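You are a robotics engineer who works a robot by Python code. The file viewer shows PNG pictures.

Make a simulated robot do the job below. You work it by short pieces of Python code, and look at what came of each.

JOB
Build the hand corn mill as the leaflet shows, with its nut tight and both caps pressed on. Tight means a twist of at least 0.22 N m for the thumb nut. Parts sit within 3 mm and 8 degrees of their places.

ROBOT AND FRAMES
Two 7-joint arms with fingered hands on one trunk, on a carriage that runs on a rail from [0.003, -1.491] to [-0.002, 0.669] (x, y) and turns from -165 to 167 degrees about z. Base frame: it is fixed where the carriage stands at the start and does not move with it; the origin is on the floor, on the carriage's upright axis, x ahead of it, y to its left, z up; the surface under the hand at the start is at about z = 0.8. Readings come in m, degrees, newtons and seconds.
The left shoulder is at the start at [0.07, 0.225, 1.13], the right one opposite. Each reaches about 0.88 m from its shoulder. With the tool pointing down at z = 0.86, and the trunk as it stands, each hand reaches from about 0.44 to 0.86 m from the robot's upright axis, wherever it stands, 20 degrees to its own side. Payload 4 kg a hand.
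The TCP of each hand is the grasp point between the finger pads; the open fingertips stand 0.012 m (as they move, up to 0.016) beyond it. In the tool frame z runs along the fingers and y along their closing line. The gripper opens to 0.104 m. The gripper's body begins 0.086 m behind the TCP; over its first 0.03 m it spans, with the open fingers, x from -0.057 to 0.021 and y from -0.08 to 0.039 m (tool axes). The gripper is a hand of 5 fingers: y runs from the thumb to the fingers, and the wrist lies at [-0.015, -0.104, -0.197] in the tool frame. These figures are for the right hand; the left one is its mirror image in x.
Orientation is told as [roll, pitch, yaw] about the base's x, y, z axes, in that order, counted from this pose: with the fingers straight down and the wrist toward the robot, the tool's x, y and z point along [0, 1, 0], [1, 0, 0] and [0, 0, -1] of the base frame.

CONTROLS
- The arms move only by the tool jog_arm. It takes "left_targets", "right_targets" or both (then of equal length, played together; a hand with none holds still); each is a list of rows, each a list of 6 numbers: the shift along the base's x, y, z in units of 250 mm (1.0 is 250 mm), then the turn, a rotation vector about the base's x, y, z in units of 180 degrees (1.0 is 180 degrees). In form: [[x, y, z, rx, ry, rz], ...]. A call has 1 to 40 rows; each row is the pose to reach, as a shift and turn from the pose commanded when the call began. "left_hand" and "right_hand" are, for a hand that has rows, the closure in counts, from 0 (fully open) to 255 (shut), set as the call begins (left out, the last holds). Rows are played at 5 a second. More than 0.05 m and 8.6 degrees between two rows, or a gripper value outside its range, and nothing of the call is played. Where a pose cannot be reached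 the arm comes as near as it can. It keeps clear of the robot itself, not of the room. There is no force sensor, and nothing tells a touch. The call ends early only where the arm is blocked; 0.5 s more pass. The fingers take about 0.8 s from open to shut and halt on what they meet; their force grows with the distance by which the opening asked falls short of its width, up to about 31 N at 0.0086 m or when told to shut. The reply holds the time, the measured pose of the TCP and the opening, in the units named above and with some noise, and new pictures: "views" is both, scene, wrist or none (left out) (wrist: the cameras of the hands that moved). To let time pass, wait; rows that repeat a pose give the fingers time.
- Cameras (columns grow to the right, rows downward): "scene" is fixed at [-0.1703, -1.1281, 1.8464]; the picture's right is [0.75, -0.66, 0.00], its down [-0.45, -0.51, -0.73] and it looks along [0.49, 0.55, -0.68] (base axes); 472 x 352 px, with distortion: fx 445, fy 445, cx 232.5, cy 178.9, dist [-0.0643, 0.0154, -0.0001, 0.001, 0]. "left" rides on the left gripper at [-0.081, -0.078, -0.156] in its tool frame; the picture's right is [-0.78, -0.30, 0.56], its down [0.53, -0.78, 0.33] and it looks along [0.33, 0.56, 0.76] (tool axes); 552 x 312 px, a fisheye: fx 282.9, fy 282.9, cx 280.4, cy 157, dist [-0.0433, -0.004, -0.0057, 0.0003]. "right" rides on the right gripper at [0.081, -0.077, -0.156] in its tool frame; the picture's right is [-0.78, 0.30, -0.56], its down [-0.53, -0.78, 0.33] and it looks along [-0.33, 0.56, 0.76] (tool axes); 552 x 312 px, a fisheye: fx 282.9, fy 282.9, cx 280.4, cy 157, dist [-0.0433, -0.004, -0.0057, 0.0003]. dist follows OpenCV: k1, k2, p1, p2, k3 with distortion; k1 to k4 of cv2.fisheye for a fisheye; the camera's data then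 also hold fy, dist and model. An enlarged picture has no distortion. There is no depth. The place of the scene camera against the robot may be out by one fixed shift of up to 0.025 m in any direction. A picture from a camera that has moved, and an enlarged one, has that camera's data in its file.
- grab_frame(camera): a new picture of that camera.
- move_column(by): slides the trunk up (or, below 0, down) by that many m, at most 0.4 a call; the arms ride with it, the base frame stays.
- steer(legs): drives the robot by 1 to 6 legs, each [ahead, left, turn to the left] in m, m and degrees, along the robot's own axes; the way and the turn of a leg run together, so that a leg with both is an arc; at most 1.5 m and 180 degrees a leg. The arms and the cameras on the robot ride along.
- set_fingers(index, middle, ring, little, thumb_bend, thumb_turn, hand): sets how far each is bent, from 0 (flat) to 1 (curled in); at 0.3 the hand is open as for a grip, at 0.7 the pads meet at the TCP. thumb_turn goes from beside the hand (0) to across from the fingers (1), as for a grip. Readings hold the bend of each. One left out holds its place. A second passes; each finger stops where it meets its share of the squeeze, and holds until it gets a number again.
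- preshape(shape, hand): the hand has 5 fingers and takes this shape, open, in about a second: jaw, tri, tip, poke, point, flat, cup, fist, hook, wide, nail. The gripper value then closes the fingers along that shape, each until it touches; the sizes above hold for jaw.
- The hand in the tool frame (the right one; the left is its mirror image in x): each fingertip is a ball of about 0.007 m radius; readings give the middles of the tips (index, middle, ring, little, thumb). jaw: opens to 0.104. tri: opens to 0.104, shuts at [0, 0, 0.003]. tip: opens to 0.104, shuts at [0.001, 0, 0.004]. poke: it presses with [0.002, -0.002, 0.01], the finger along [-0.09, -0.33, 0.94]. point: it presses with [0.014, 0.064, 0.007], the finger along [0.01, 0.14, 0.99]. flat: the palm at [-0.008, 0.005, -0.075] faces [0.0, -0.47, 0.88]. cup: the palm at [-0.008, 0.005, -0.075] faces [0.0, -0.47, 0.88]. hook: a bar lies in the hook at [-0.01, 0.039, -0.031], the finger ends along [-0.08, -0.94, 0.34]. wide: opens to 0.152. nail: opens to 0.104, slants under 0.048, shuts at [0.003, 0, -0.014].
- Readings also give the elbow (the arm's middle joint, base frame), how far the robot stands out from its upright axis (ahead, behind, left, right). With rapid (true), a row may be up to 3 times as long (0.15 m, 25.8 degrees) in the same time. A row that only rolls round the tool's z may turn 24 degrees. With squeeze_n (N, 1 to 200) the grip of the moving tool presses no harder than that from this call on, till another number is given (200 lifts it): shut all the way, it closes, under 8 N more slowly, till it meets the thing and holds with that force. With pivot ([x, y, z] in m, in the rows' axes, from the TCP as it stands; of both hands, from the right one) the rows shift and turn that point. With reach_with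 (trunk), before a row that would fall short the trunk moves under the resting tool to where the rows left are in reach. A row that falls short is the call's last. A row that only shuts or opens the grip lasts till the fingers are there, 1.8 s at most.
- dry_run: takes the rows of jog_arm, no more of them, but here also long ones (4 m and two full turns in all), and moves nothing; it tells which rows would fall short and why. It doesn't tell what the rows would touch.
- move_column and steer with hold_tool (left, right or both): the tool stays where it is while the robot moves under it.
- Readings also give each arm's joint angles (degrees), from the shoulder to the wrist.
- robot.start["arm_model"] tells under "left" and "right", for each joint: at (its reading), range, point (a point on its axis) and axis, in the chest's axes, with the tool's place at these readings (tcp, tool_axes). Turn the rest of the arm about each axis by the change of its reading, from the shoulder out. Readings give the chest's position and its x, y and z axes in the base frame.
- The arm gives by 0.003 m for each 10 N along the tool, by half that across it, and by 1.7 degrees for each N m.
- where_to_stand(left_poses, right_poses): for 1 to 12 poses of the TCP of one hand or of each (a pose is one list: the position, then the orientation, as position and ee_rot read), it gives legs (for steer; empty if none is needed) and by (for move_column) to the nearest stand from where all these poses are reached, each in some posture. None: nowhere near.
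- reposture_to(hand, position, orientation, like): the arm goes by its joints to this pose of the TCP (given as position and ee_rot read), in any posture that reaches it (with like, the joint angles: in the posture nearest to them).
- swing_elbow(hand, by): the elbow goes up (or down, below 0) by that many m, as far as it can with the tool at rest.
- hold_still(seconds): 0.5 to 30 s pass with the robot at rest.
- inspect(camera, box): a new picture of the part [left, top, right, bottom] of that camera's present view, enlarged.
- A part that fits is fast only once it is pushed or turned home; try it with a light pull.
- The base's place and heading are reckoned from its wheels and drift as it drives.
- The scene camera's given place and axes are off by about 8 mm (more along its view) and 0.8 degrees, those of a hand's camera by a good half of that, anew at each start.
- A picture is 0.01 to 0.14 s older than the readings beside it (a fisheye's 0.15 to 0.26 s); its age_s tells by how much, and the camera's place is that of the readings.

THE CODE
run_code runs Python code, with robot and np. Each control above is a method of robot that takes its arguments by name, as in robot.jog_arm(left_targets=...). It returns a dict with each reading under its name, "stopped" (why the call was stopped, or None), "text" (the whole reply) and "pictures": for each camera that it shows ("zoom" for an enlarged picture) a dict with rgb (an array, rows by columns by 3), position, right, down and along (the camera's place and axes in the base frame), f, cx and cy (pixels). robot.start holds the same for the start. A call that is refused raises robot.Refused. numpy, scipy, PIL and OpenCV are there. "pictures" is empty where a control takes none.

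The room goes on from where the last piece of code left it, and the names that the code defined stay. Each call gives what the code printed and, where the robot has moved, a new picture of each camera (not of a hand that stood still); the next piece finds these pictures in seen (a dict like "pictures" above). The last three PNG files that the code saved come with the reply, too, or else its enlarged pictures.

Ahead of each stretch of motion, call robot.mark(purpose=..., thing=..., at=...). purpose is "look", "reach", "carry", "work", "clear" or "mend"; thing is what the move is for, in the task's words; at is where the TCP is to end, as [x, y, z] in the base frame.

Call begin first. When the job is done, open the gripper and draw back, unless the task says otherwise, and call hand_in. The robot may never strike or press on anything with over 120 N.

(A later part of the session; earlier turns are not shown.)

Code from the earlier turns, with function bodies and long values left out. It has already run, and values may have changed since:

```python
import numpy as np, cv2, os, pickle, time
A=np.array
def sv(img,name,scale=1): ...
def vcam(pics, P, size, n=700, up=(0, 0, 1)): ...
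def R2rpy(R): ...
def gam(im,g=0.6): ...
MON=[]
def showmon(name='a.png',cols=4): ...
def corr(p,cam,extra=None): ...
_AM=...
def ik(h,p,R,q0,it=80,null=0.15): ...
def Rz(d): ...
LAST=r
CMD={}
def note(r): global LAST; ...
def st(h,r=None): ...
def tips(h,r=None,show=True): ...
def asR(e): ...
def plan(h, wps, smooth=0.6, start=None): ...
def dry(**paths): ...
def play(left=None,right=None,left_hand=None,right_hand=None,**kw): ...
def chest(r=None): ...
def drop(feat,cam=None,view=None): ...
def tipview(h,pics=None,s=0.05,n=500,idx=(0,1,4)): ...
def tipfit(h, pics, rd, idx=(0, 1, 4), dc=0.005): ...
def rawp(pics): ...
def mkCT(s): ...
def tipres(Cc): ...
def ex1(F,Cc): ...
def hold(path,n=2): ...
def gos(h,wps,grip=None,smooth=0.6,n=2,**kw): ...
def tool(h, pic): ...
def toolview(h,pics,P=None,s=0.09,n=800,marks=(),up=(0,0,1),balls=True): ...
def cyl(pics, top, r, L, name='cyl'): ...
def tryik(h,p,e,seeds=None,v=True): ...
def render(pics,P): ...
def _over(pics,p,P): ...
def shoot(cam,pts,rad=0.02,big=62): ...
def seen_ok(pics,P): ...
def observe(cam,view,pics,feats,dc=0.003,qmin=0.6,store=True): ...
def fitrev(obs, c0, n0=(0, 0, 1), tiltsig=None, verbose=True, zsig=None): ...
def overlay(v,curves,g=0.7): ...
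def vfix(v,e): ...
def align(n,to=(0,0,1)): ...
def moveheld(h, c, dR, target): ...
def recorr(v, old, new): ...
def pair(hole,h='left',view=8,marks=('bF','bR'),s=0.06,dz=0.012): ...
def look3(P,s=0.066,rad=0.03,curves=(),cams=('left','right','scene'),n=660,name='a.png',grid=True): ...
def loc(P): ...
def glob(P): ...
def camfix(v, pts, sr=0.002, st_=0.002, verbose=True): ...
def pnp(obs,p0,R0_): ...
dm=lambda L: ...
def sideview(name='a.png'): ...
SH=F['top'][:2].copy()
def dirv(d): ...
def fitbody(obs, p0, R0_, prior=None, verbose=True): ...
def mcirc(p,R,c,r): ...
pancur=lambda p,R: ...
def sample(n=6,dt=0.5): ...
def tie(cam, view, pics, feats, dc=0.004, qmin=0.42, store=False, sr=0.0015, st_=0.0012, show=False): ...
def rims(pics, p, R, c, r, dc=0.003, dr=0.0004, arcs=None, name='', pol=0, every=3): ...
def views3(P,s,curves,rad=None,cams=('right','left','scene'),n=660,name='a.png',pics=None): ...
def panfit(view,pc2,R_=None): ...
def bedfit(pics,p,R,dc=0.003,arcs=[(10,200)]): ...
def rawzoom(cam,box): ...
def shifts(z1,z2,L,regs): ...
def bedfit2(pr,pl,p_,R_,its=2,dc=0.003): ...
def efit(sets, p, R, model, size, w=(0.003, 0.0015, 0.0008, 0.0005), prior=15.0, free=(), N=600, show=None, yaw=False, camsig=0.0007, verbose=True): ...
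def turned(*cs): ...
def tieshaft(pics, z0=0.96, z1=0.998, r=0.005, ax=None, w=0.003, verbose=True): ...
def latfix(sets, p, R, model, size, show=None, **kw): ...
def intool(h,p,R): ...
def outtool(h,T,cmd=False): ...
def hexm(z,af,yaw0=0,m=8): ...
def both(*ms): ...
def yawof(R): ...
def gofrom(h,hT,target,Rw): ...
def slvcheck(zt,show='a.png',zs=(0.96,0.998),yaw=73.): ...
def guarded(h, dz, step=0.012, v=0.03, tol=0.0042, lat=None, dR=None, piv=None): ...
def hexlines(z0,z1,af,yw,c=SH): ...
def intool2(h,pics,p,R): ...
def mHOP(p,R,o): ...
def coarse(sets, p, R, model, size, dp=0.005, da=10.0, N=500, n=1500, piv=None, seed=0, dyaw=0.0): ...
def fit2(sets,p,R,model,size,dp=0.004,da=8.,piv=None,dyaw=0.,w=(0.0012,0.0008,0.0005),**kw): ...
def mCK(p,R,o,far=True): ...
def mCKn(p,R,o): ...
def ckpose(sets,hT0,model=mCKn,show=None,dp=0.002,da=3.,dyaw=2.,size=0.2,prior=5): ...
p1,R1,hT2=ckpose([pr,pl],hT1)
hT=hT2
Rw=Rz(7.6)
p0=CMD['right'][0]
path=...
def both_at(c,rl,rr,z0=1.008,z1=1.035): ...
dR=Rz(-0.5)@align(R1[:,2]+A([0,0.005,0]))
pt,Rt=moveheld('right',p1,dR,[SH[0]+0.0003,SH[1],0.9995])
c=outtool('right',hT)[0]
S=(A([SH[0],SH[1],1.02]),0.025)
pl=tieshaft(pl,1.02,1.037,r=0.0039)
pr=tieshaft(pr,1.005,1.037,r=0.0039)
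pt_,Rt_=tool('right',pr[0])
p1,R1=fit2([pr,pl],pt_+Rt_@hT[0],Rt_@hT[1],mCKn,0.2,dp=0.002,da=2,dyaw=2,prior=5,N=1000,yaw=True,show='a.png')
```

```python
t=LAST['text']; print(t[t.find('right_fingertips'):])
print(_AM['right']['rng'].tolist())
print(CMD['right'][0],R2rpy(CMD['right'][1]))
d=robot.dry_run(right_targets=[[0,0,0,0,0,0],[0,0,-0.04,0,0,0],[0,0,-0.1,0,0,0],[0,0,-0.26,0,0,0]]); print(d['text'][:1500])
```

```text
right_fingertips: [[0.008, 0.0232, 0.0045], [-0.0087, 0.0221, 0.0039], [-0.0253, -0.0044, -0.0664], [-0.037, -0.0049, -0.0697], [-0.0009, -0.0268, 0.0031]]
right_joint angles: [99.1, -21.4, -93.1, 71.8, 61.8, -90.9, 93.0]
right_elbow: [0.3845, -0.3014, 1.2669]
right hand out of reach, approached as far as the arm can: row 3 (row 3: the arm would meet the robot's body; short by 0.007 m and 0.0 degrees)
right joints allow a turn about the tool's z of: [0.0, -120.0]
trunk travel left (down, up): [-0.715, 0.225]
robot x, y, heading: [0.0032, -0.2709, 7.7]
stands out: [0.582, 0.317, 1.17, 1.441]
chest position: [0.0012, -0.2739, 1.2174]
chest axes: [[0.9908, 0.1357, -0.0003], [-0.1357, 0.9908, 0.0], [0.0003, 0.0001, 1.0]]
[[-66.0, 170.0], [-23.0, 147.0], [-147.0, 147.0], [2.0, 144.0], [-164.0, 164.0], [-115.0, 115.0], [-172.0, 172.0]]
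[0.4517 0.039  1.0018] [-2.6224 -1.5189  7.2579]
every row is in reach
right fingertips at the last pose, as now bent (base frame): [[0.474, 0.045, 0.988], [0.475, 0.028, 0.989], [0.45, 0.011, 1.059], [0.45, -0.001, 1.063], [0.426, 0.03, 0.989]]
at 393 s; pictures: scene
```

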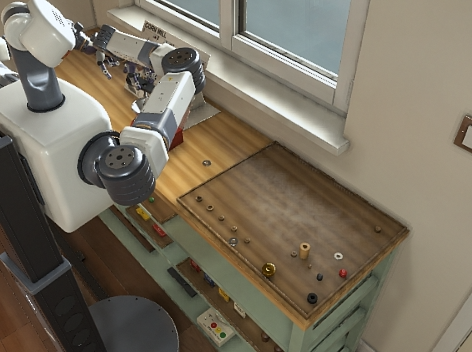

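```python
cP,cA=chest()
def ikw(h,p,e,dy=0,dh=0,q0=None,dz=0):
    Rc=Rz(dh)@cA; pc=cP+A([0,dy,dz]); q0=A(LAST[h+'_joint angles']) if q0 is None else q0
    q,err,m,pts=ik(h,Rc.T@(A(p)-pc),Rc.T@asR(e),q0,it=120); return q,err,m,pts@Rc.T+pc
q,err,m,pts=ikw('right',LAST['right_position'],LAST['right_ee_rot']); print(q.round(0),err,m)
for dy,dh in ((0,0),(0,5),(0,8),(0,12),(0.04,0),(0.06,0),(0.04,5)):
    q,err,m,pts=ikw('right',(0.4523,0.0388,0.99),(-2,-1.4,7.7),dy,dh); s='dy %.2f dh %d crank q2 %.0f'%(dy,dh,q[1])
    for nm,p,e in (('wC',(0.366,-0.512,0.80),(0,0,90)),('wC-',(0.366,-0.512,0.80),(0,0,-90)),('nut',(0.368,-0.655,0.82),(0,0,0)),('sp',(0.39,-0.793,0.82),(0,0,0)),('red',(0.513,-0.798,0.82),(0,0,0))):
        q,err,m,pts=ikw('right',p,e,dy,dh,q0=A([79.2,66.8,-123.0,128.9,12.8,-61.7,101.7])); s+=' | %s %.3f m%.0f'%(nm,err,m)
    print(s)
    for h in ('right','left'):
        out=[]
        for sgn in (1,-1):
            q0=None; last=None
            for ps in np.arange(30 if h=='right' else -30,sgn*200,sgn*10):
                q,err,m,pts=ikw(h,(0.45,0.035,1.02),(0,0,ps),dy,dh,q0); q0=q
                if err>0.002 or m<3 or q[1]<-15: break
                last=ps
            out.append(last)
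        print('    ',h,'yaw range',out)
```

```text
[101. -22. -95.  71.  65. -89.  94.] 2.9126500658313153e-16 1.2197706532299115
dy 0.00 dh 0 crank q2 -22 | wC 0.000 m27 | wC- 0.013 m0 | nut 0.000 m14 | sp 0.000 m36 | red 0.000 m53
     right yaw range [np.int64(120), np.int64(30)]
     left yaw range [np.int64(110), np.int64(-180)]
dy 0.00 dh 5 crank q2 -16 | wC 0.000 m25 | wC- 0.018 m0 | nut 0.000 m13 | sp 0.000 m34 | red 0.000 m49
     right yaw range [np.int64(140), np.int64(10)]
     left yaw range [np.int64(120), np.int64(-170)]
dy 0.00 dh 8 crank q2 -13 | wC 0.000 m24 | wC- 0.020 m0 | nut 0.000 m13 | sp 0.000 m29 | red 0.000 m45
     right yaw range [np.int64(150), np.int64(0)]
     left yaw range [np.int64(120), np.int64(-170)]
dy 0.00 dh 12 crank q2 -8 | wC 0.000 m23 | wC- 0.020 m0 | nut 0.000 m13 | sp 0.000 m24 | red 0.000 m42
     right yaw range [np.int64(170), np.int64(-10)]
     left yaw range [np.int64(120), np.int64(-160)]
dy 0.04 dh 0 crank q2 -15 | wC 0.000 m30 | wC- 0.006 m0 | nut 0.000 m19 | sp 0.000 m41 | red 0.000 m55
     right yaw range [np.int64(140), np.int64(10)]
     left yaw range [np.int64(110), np.int64(-190)]
dy 0.06 dh 0 crank q2 -12 | wC 0.000 m32 | wC- 0.002 m0 | nut 0.000 m22 | sp 0.000 m41 | red 0.000 m49
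     right yaw range [np.int64(150), np.int64(0)]
     left yaw range [np.int64(100), np.int64(-190)]
dy 0.04 dh 5 crank q2 -10 | wC 0.000 m28 | wC- 0.007 m0 | nut 0.000 m19 | sp 0.000 m35 | red 0.000 m46
     right yaw range [np.int64(160), np.int64(-10)]
     left yaw range [np.int64(110), np.int64(-180)]
at 393 s; pictures: none, as the robot has not moved
```

```python
robot.mark(purpose='carry',thing='crank',at=[0.4523,0.0388,0.988])
r=note(robot.steer(legs=[[0.008,0.0595,0]],hold_tool='both')); t=r['text']; print(t[t.find('right_elbow'):][:900])
for h in ('right','left'):
    g=corr(robot.grab_frame(camera=h)['pictures'][h],h); CMD[h]=tool(h,g); st(h)
tips('right')
c=CMD['right'][0]+CMD['right'][1]@hT[0]; S=(A([SH[0],SH[1],0.975]),0.025)
pl=shoot('left',[(c+A([0,0.03,0]),0.06),S],big=100); pr=shoot('right',[(c+A([0,0.03,0]),0.06),S],big=100)
pl=tieshaft(pl,0.95,0.972,r=0.0135,w=0.005); pr=tieshaft(pr,0.95,0.972,r=0.0135,w=0.005); showmon('b.png')
pt_,Rt_=tool('right',pr[0]); 
p1,R1=fit2([pr,pl],pt_+Rt_@hT[0],Rt_@hT[1],mCKn,0.2,dp=0.003,da=2,dyaw=2,prior=5,N=1000,yaw=True,show='a.png')
print((p1[:2]-A(SH[:2]))*1000)
```

```text
right_elbow: [0.4146, -0.3003, 1.2737]
trunk travel left (down, up): [-0.717, 0.223]
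robot x, y, heading: [-0.0006, -0.2137, 7.9]
stands out: [0.574, 0.325, 1.112, 1.499]
chest position: [0.0014, -0.2137, 1.222]
chest axes: [[0.9908, 0.1356, -0.0005], [-0.1356, 0.9908, -0.0004], [0.0005, 0.0004, 1.0]]
right t 395.8 [0.4528, 0.0342, 1.0559] [-2.2, -1.4, 7.6] open 0.0347 off mm [ 0.8  0.4 -0. ] deg [ 0.  -0.1 -0. ] q [98.9, -11.0, -93.0, 87.4, 61.2, -93.4, 97.6] elbow [0.4146, -0.3003, 1.2737] chest z 1.222
left t 395.8 [0.4511, 0.2175, 1.0178] [-40.0, 0.0, -0.3] open 0.052 off mm [ 0.3  1.  -0.5] deg [ 0.1 -0.  -0.1] q [48.3, 86.6, -56.6, 98.8, 128.7, -44.7, -3.0] elbow [0.0276, 0.3568, 1.2074] chest z 1.222
right tri bend [0.58, 0.59, 1.0, 1.0, 0.55, 1.0] tips mm [[8.0, 23.2, 4.5], [-8.7, 22.1, 3.9], [-25.3, -4.4, -66.4], [-37.0, -4.9, -69.7], [-0.9, -26.8, 3.1]]
shaft seen 1.5 mm along [0.94 0.34 0.  ]
shaft seen -0.65 mm along [0.64 0.77 0.  ]
coarse [0.4503 0.0307 1.0535] [0.001 0.    1.   ] score 1.295
efit p [0.4504 0.0308 1.0533] rpy [-0.2  0.4  8.1] axis [0.006 0.004 1.   ] sd [0.1 0.  0.1] [0.1 0.1 0.1] cam shift mm [[0.3, -0.6]] n 413
[ 0.5242 -3.9315]
at 396 s; pictures: scene, b.png, a.png
```

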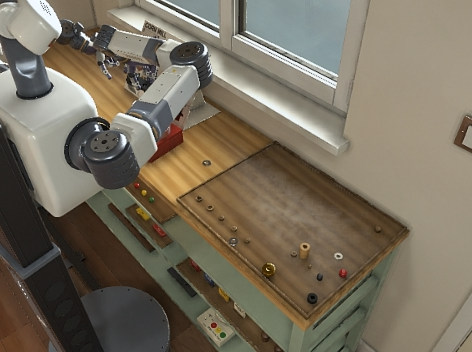

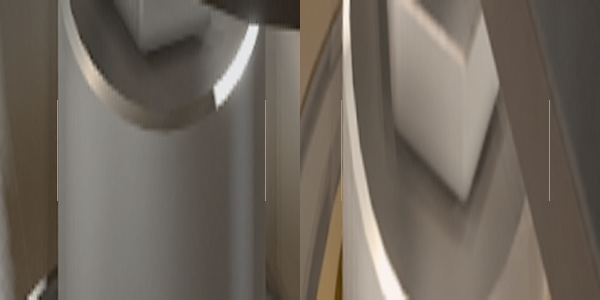

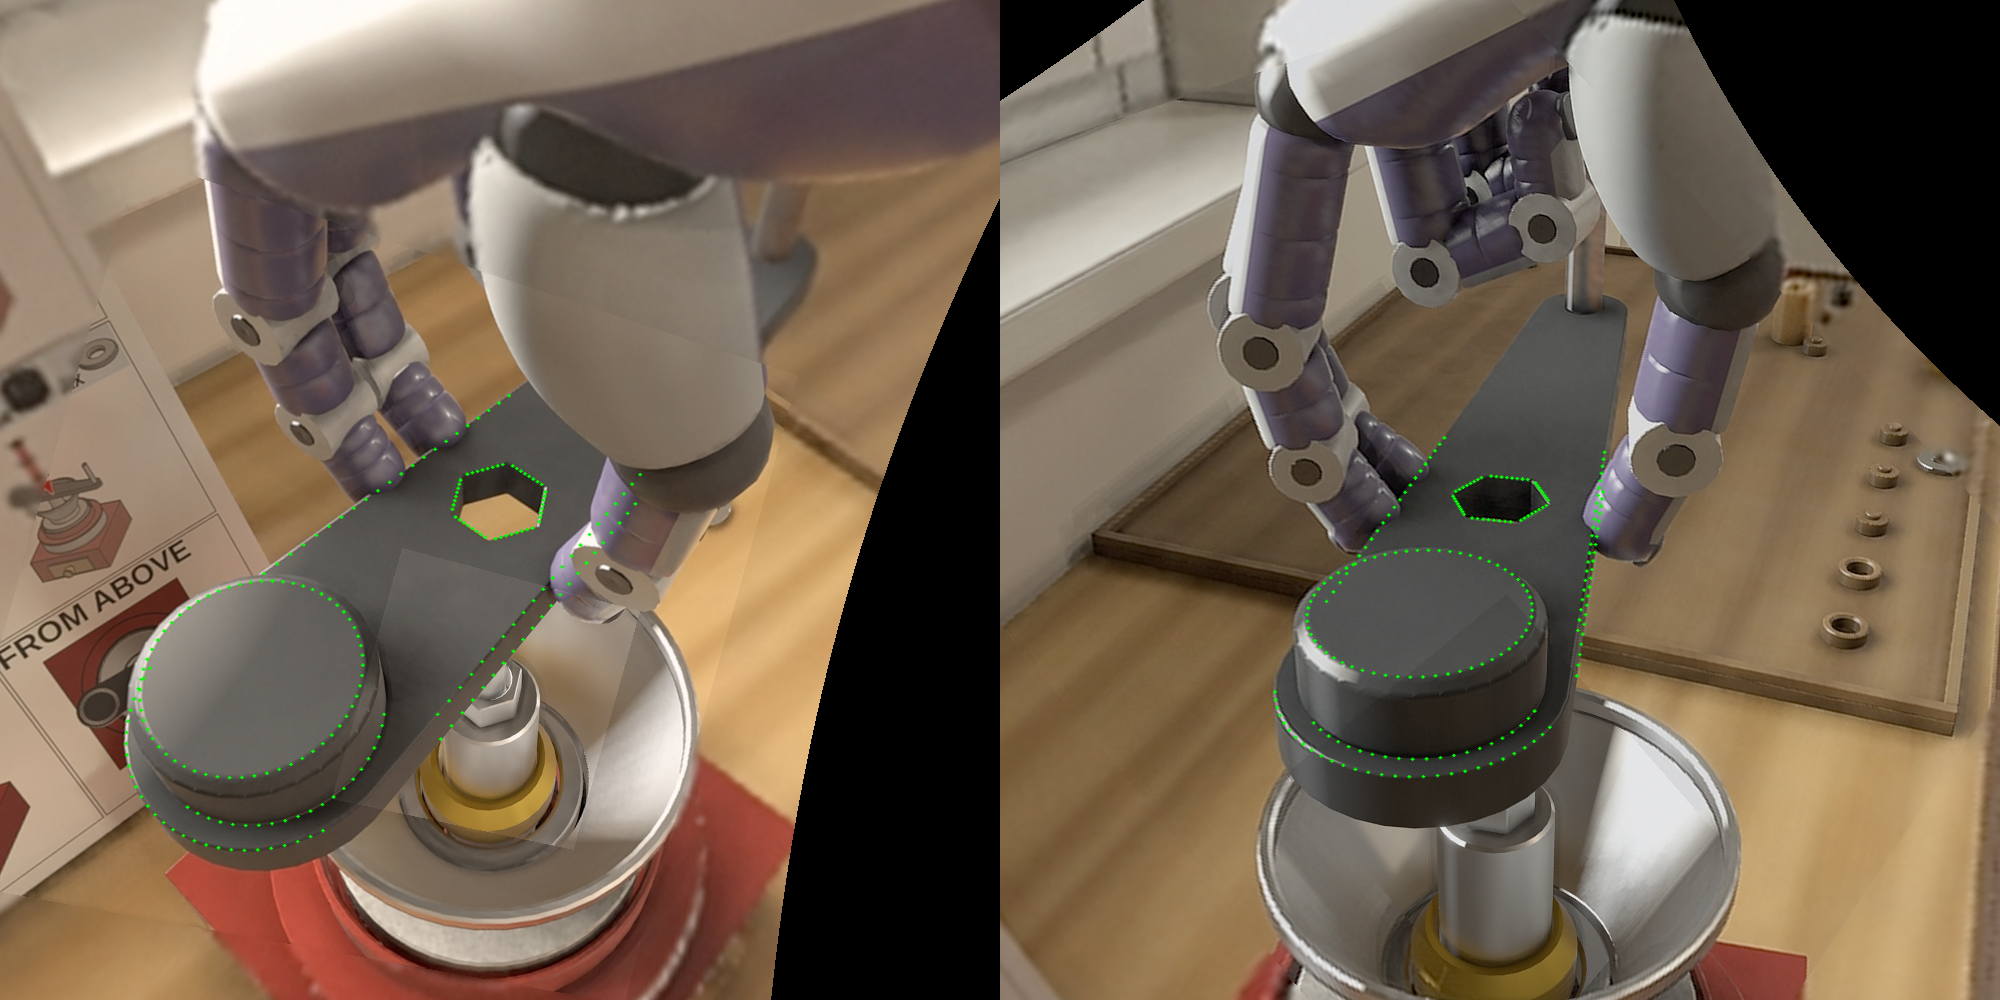

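```python
dR=Rz(-0.3)
pt,Rt=moveheld('right',p1,dR,[SH[0],SH[1],0.9995]); z0=CMD['right'][0][2]
path=hold(plan('right',[(A([pt[0],pt[1],z0]),Rt,0.015),(A([pt[0],pt[1],z0-0.012]),Rt,0.04),(pt,None,0.06)],smooth=0.4),2)
dry(right=path); play(right=path); tips('right')
c=outtool('right',hT)[0]; S=(A([SH[0],SH[1],1.02]),0.025)
pl0=shoot('left',[(c+A([0,0.03,0]),0.06),S],big=100); pr0=shoot('right',[(c+A([0,0.03,0]),0.06),S,(c,0.02)],big=100)
pl=tieshaft(pl0,1.02,1.037,r=0.0039); pr=tieshaft(pr0,1.005,1.037,r=0.0039); showmon('b.png')
pt_,Rt_=tool('right',pr[0]); 
p1,R1=fit2([pr,pl],pt_+Rt_@hT[0],Rt_@hT[1],mCKn,0.2,dp=0.002,da=2,dyaw=2,prior=5,N=1000,yaw=True,show='a.png')
print((p1[:2]-A(SH[:2]))*1000)
sv(np.hstack([gam(vcam(pr,p1-A([0,0,0.005]),0.045,800)['rgb'],0.7),gam(vcam(pl,p1-A([0,0,0.005]),0.045,800)['rgb'],0.7)]),'c.png')
```

```text
dry right 11 every row is in reach
right t 398.4 [0.4515, 0.0376, 1.0009] [-2.2, -1.5, 7.2] open 0.0347 off mm [-0.  -0.1 -1.2] deg [ 0.  -0.2 -0.1] q [89.8, -11.8, -92.7, 86.7, 52.2, -95.3, 97.5] elbow [0.4145, -0.2947, 1.2125] chest z 1.2136
right tri bend [0.58, 0.59, 1.0, 1.0, 0.55, 1.0] tips mm [[8.0, 23.2, 4.5], [-8.9, 21.3, 4.1], [-25.3, -4.4, -66.4], [-37.0, -4.9, -69.7], [-0.9, -26.8, 3.1]]
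shaft seen 0.55 mm along [0.94 0.34 0.  ]
shaft seen 0.25 mm along [0.66 0.75 0.  ]
coarse [0.4495 0.0346 0.9992] [-0.022 -0.017  1.   ] score 0.918
efit p [0.4487 0.0346 0.9999] rpy [ 0.4 -0.2  7.4] axis [-0.002 -0.007  1.   ] sd [0.1 0.  0.1] [0.1 0.1 0.1] cam shift mm [[-1.0, -0.2]] n 405
[-1.2202 -0.1465]
at 398 s; pictures: scene, right, b.png, a.png, c.png
```

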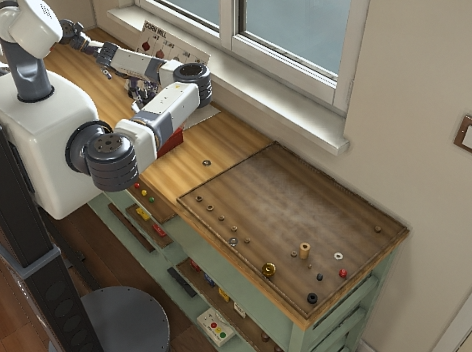

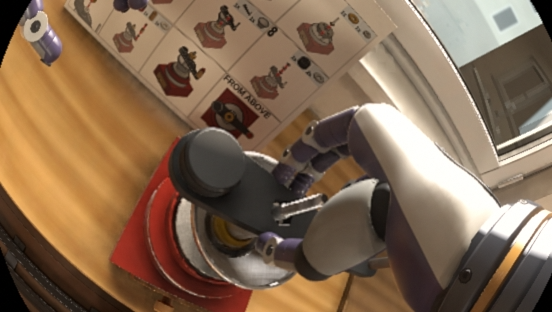

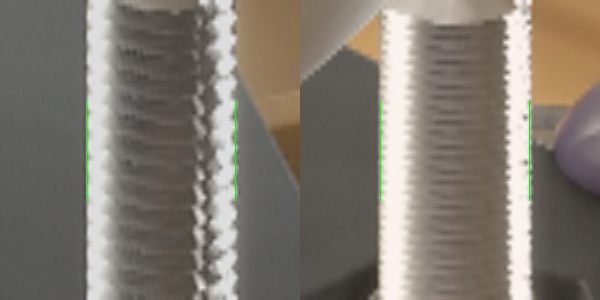

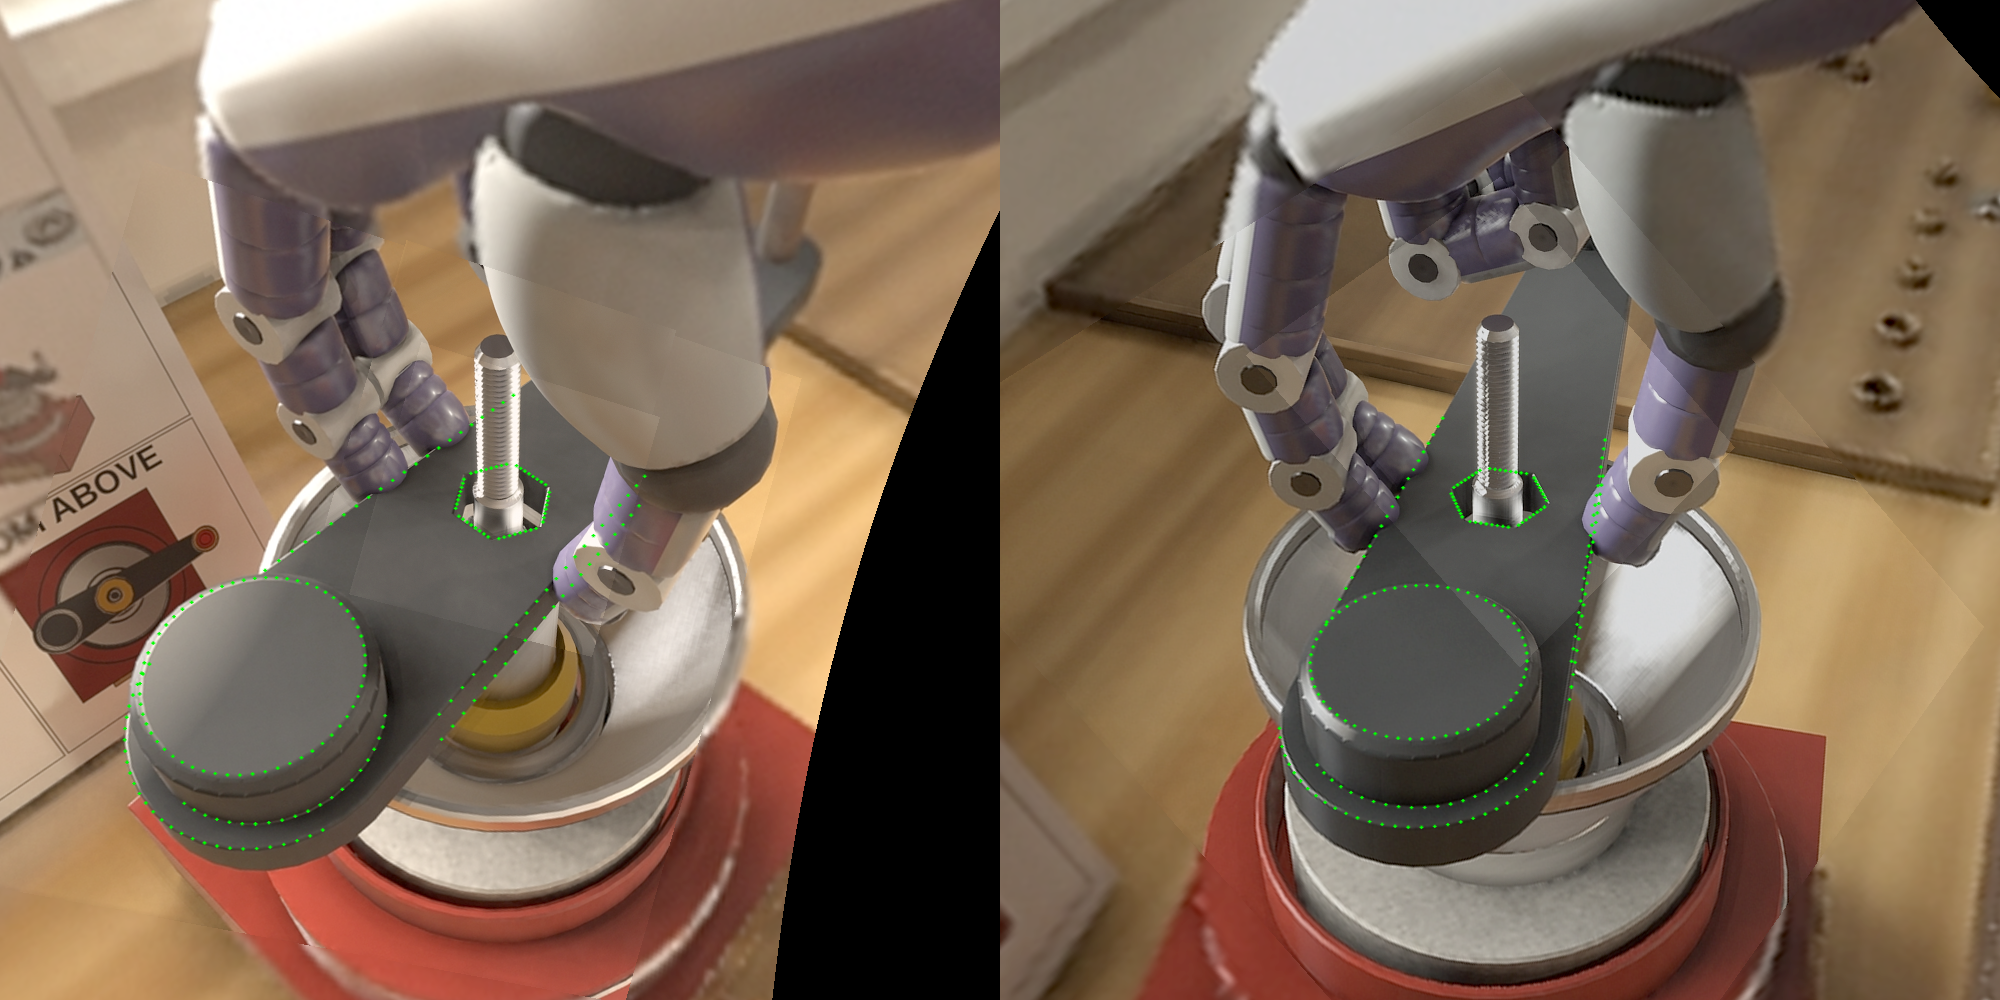

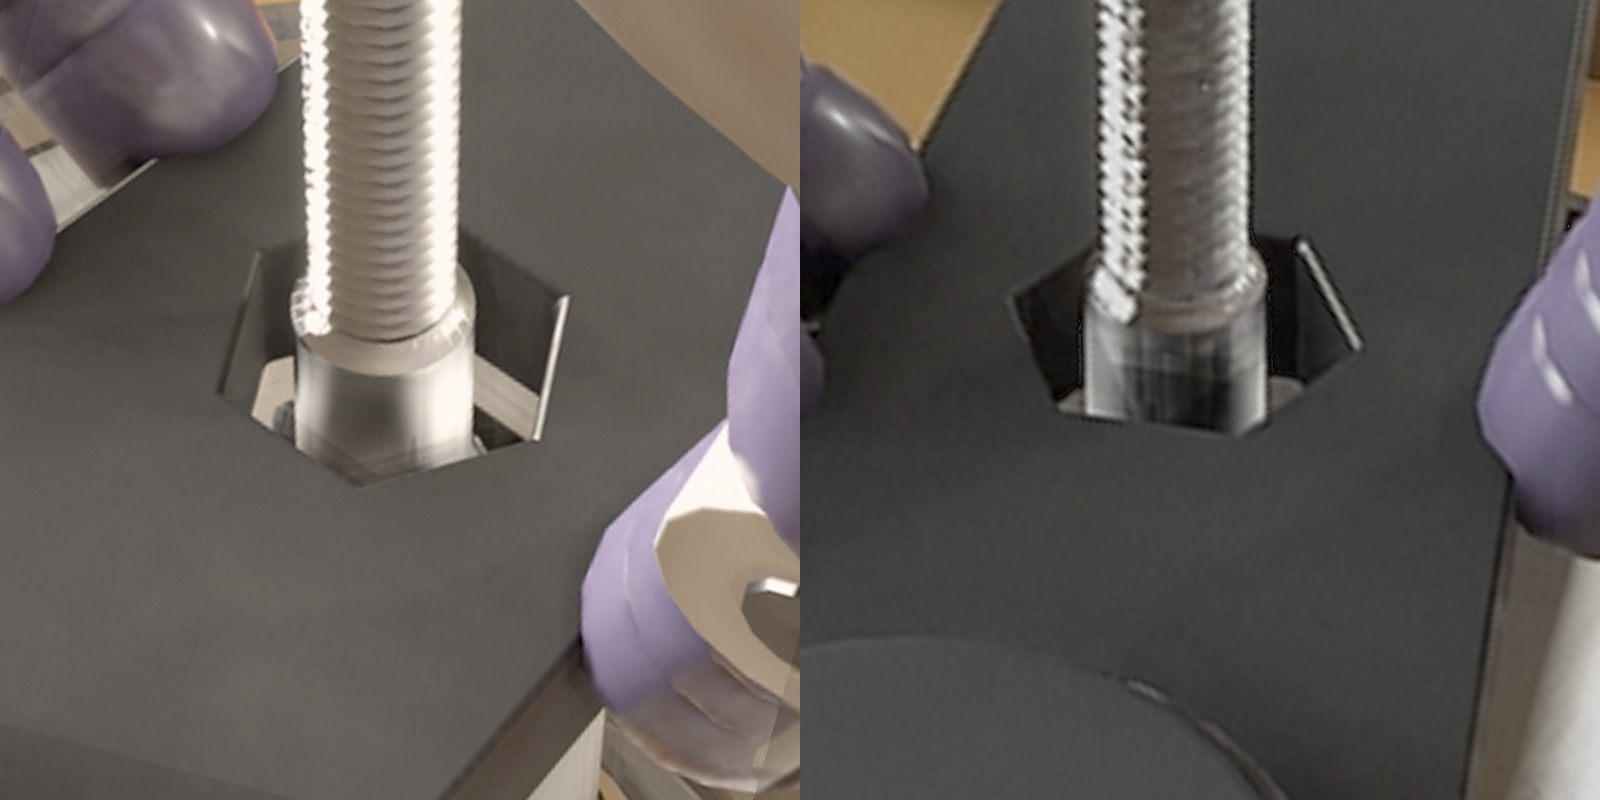

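```python
ok=guarded('right',-0.0075,step=0.004,v=0.012,lat=[0.0006,-0.0002,0],dR=Rz(0.3),piv=p1); tips('right')
def ckshot(name='a.png'):
    c=outtool('right',hT)[0]; S=(A([SH[0],SH[1],1.02]),0.025)
    pl0=shoot('left',[(c+A([0,0.03,0]),0.06),S,(c,0.02)],big=100); pr0=shoot('right',[(c+A([0,0.03,0]),0.06),S,(c,0.02)],big=100)
    pl=tieshaft(pl0,1.02,1.037,r=0.0039); pr=tieshaft(pr0,1.005,1.03,r=0.0039); MON.clear()
    pt_,Rt_=tool('right',pr[0])
    p1,R1=fit2([pr,pl],pt_+Rt_@hT[0],Rt_@hT[1],mCKn,0.2,dp=0.003,da=3,dyaw=2,prior=5,N=1000,yaw=True,show=name)
    print('in tool',(Rt_.T@(p1-pt_)*1000).round(1),(p1[:2]-A(SH[:2]))*1000)
    sv(np.hstack([gam(vcam(pr,p1-A([0,0,0.005]),0.045,800)['rgb'],0.7),gam(vcam(pl,p1-A([0,0,0.005]),0.045,800)['rgb'],0.7)]),'c.png')
    return p1,R1,pl,pr
time.sleep(0.3); p1,R1,pl,pr=ckshot()
```

```text
step 0 z 0.9984 off [ 0.8  0.7 -0.4] fingers 2.2
 step 1 z 0.9946 off [-0.  -0.3 -0.3] fingers 2.2
right tri bend [0.58, 0.59, 1.0, 1.0, 0.55, 1.0] tips mm [[7.5, 21.7, 3.0], [-8.1, 20.9, 3.5], [-25.3, -4.4, -66.4], [-37.0, -4.9, -69.7], [0.3, -26.9, 2.8]]
shaft seen 0.65 mm along [0.94 0.34 0.  ]
shaft seen 0.75 mm along [0.66 0.75 0.  ]
coarse [0.4504 0.0339 0.9902] [0.005 0.024 1.   ] score 0.738
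efit p [0.4505 0.0339 0.9897] rpy [-0.8  0.3  8. ] axis [0.003 0.014 1.   ] sd [0.1 0.1 0.1] [0.1 0.2 0.1] cam shift mm [[-0.4, 0.3]] n 306
in tool [-3.3 -3.1  2.7] [ 0.5719 -0.8371]
at 400 s; pictures: scene, right, a.png, c.png
```

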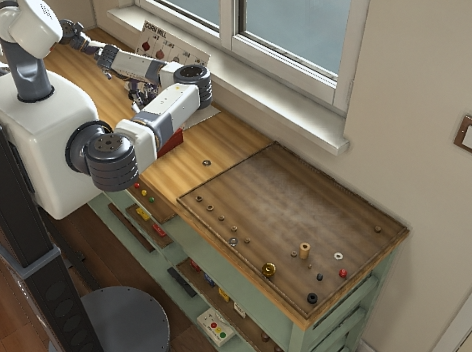

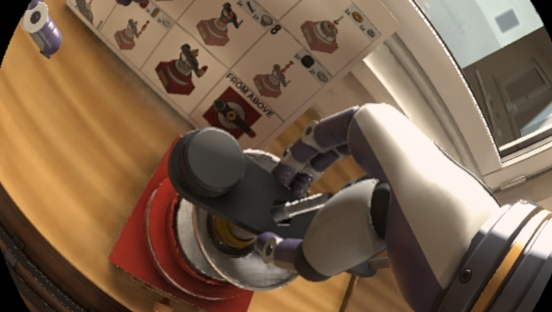

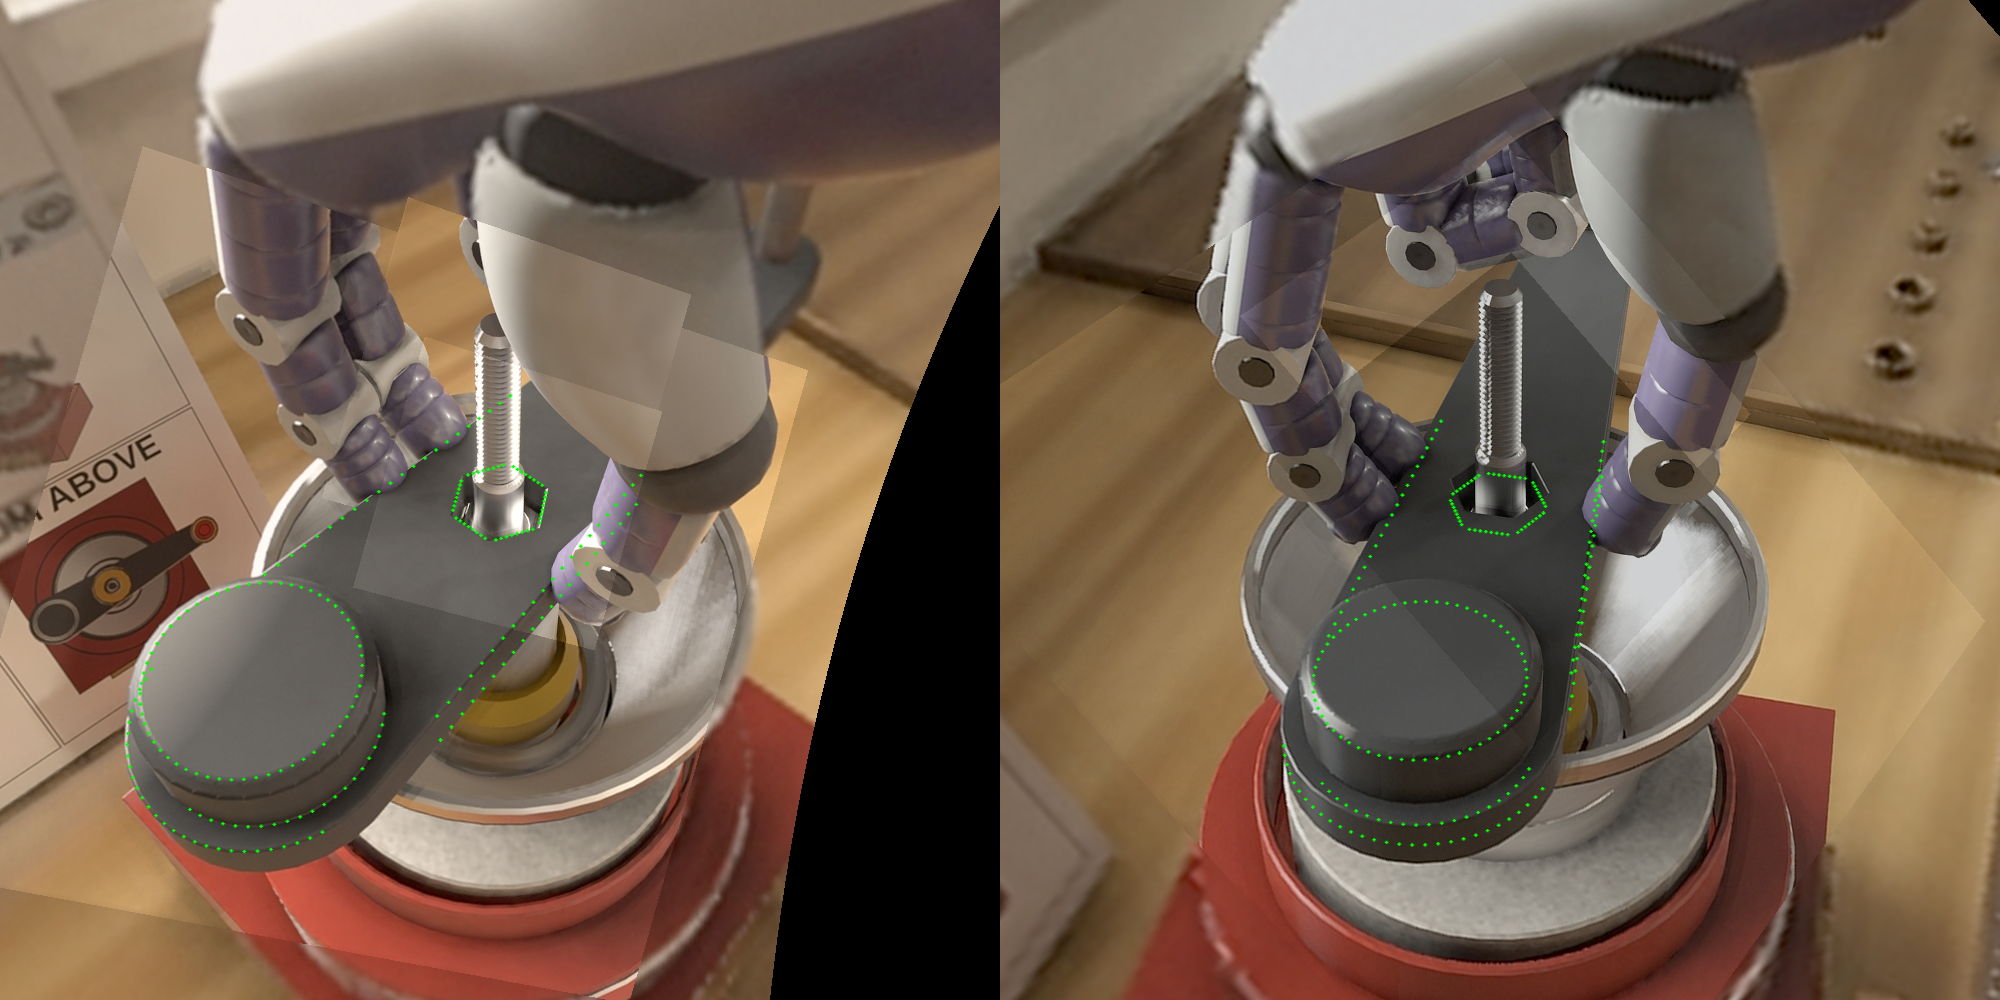

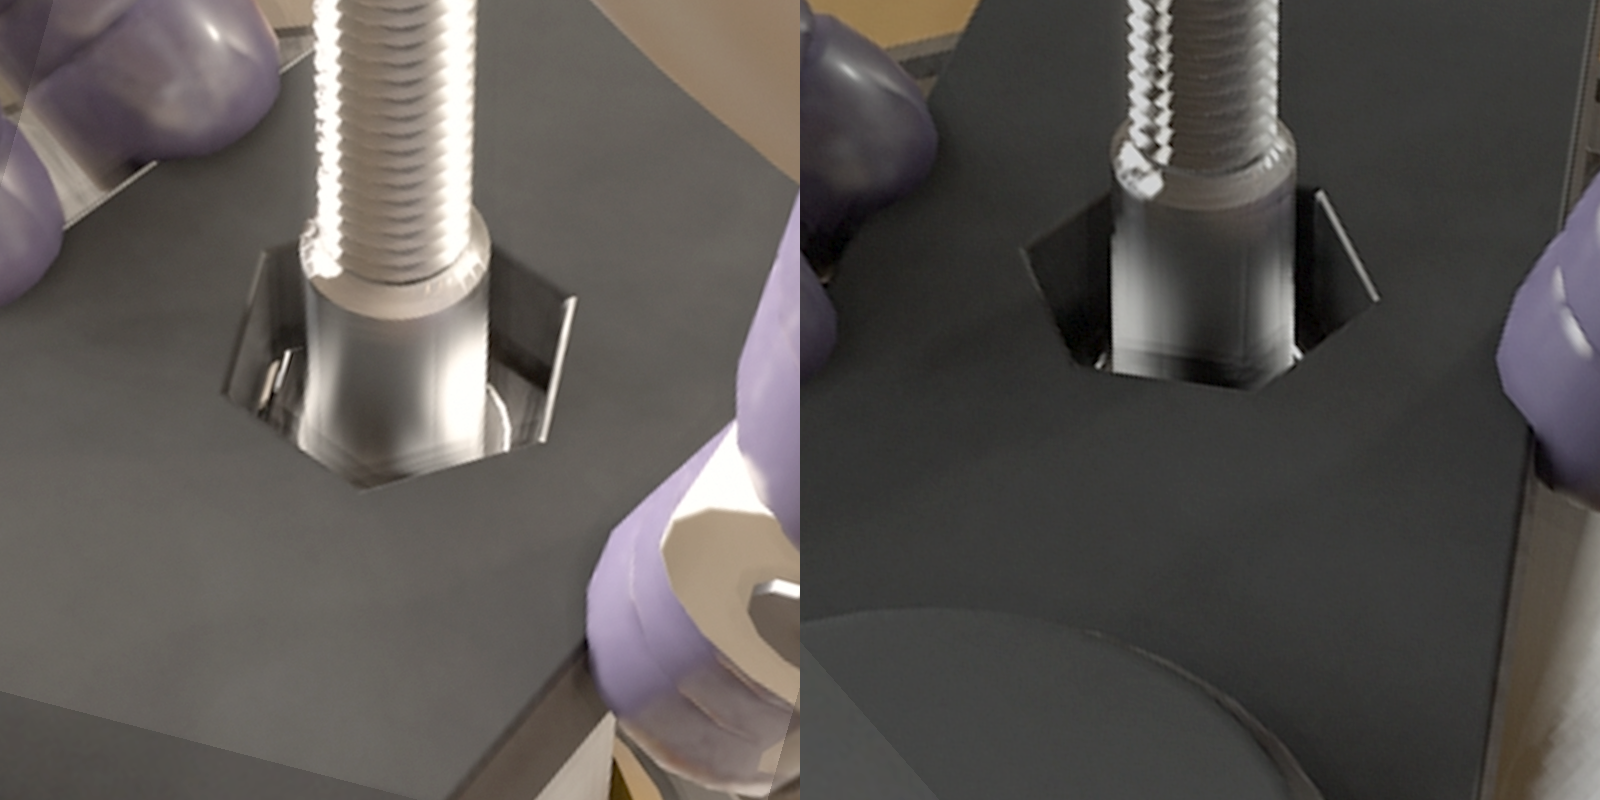

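```python
ok=guarded('right',-0.0075,step=0.004,v=0.012); tips('right')
time.sleep(0.3); p1,R1,pl,pr=ckshot()
```

```text
step 0 z 0.9909 off [-0.6 -0.8 -1.3] fingers 0.0
 step 1 z 0.9871 off [ 0.6 -0.   0.1] fingers 1.7
right tri bend [0.59, 0.59, 1.0, 1.0, 0.55, 1.0] tips mm [[7.5, 21.7, 3.0], [-8.1, 20.9, 3.5], [-25.3, -4.4, -66.4], [-37.0, -4.9, -69.7], [-1.3, -27.0, 2.3]]
shaft seen -1.0 mm along [0.94 0.35 0.  ]
shaft seen 0.15 mm along [0.65 0.76 0.  ]
coarse [0.4496 0.0341 0.9862] [-0.007 -0.003  1.   ] score 1.033
efit p [0.4492 0.0341 0.9869] rpy [ 0.1 -0.1  7.7] axis [-0.002 -0.003  1.   ] sd [0.1 0.  0.1] [0.1 0.2 0.1] cam shift mm [[-0.7, 0.3]] n 406
in tool [-2.8 -3.8  0.8] [-0.6526 -0.5997]
at 401 s; pictures: scene, right, a.png, c.png
```

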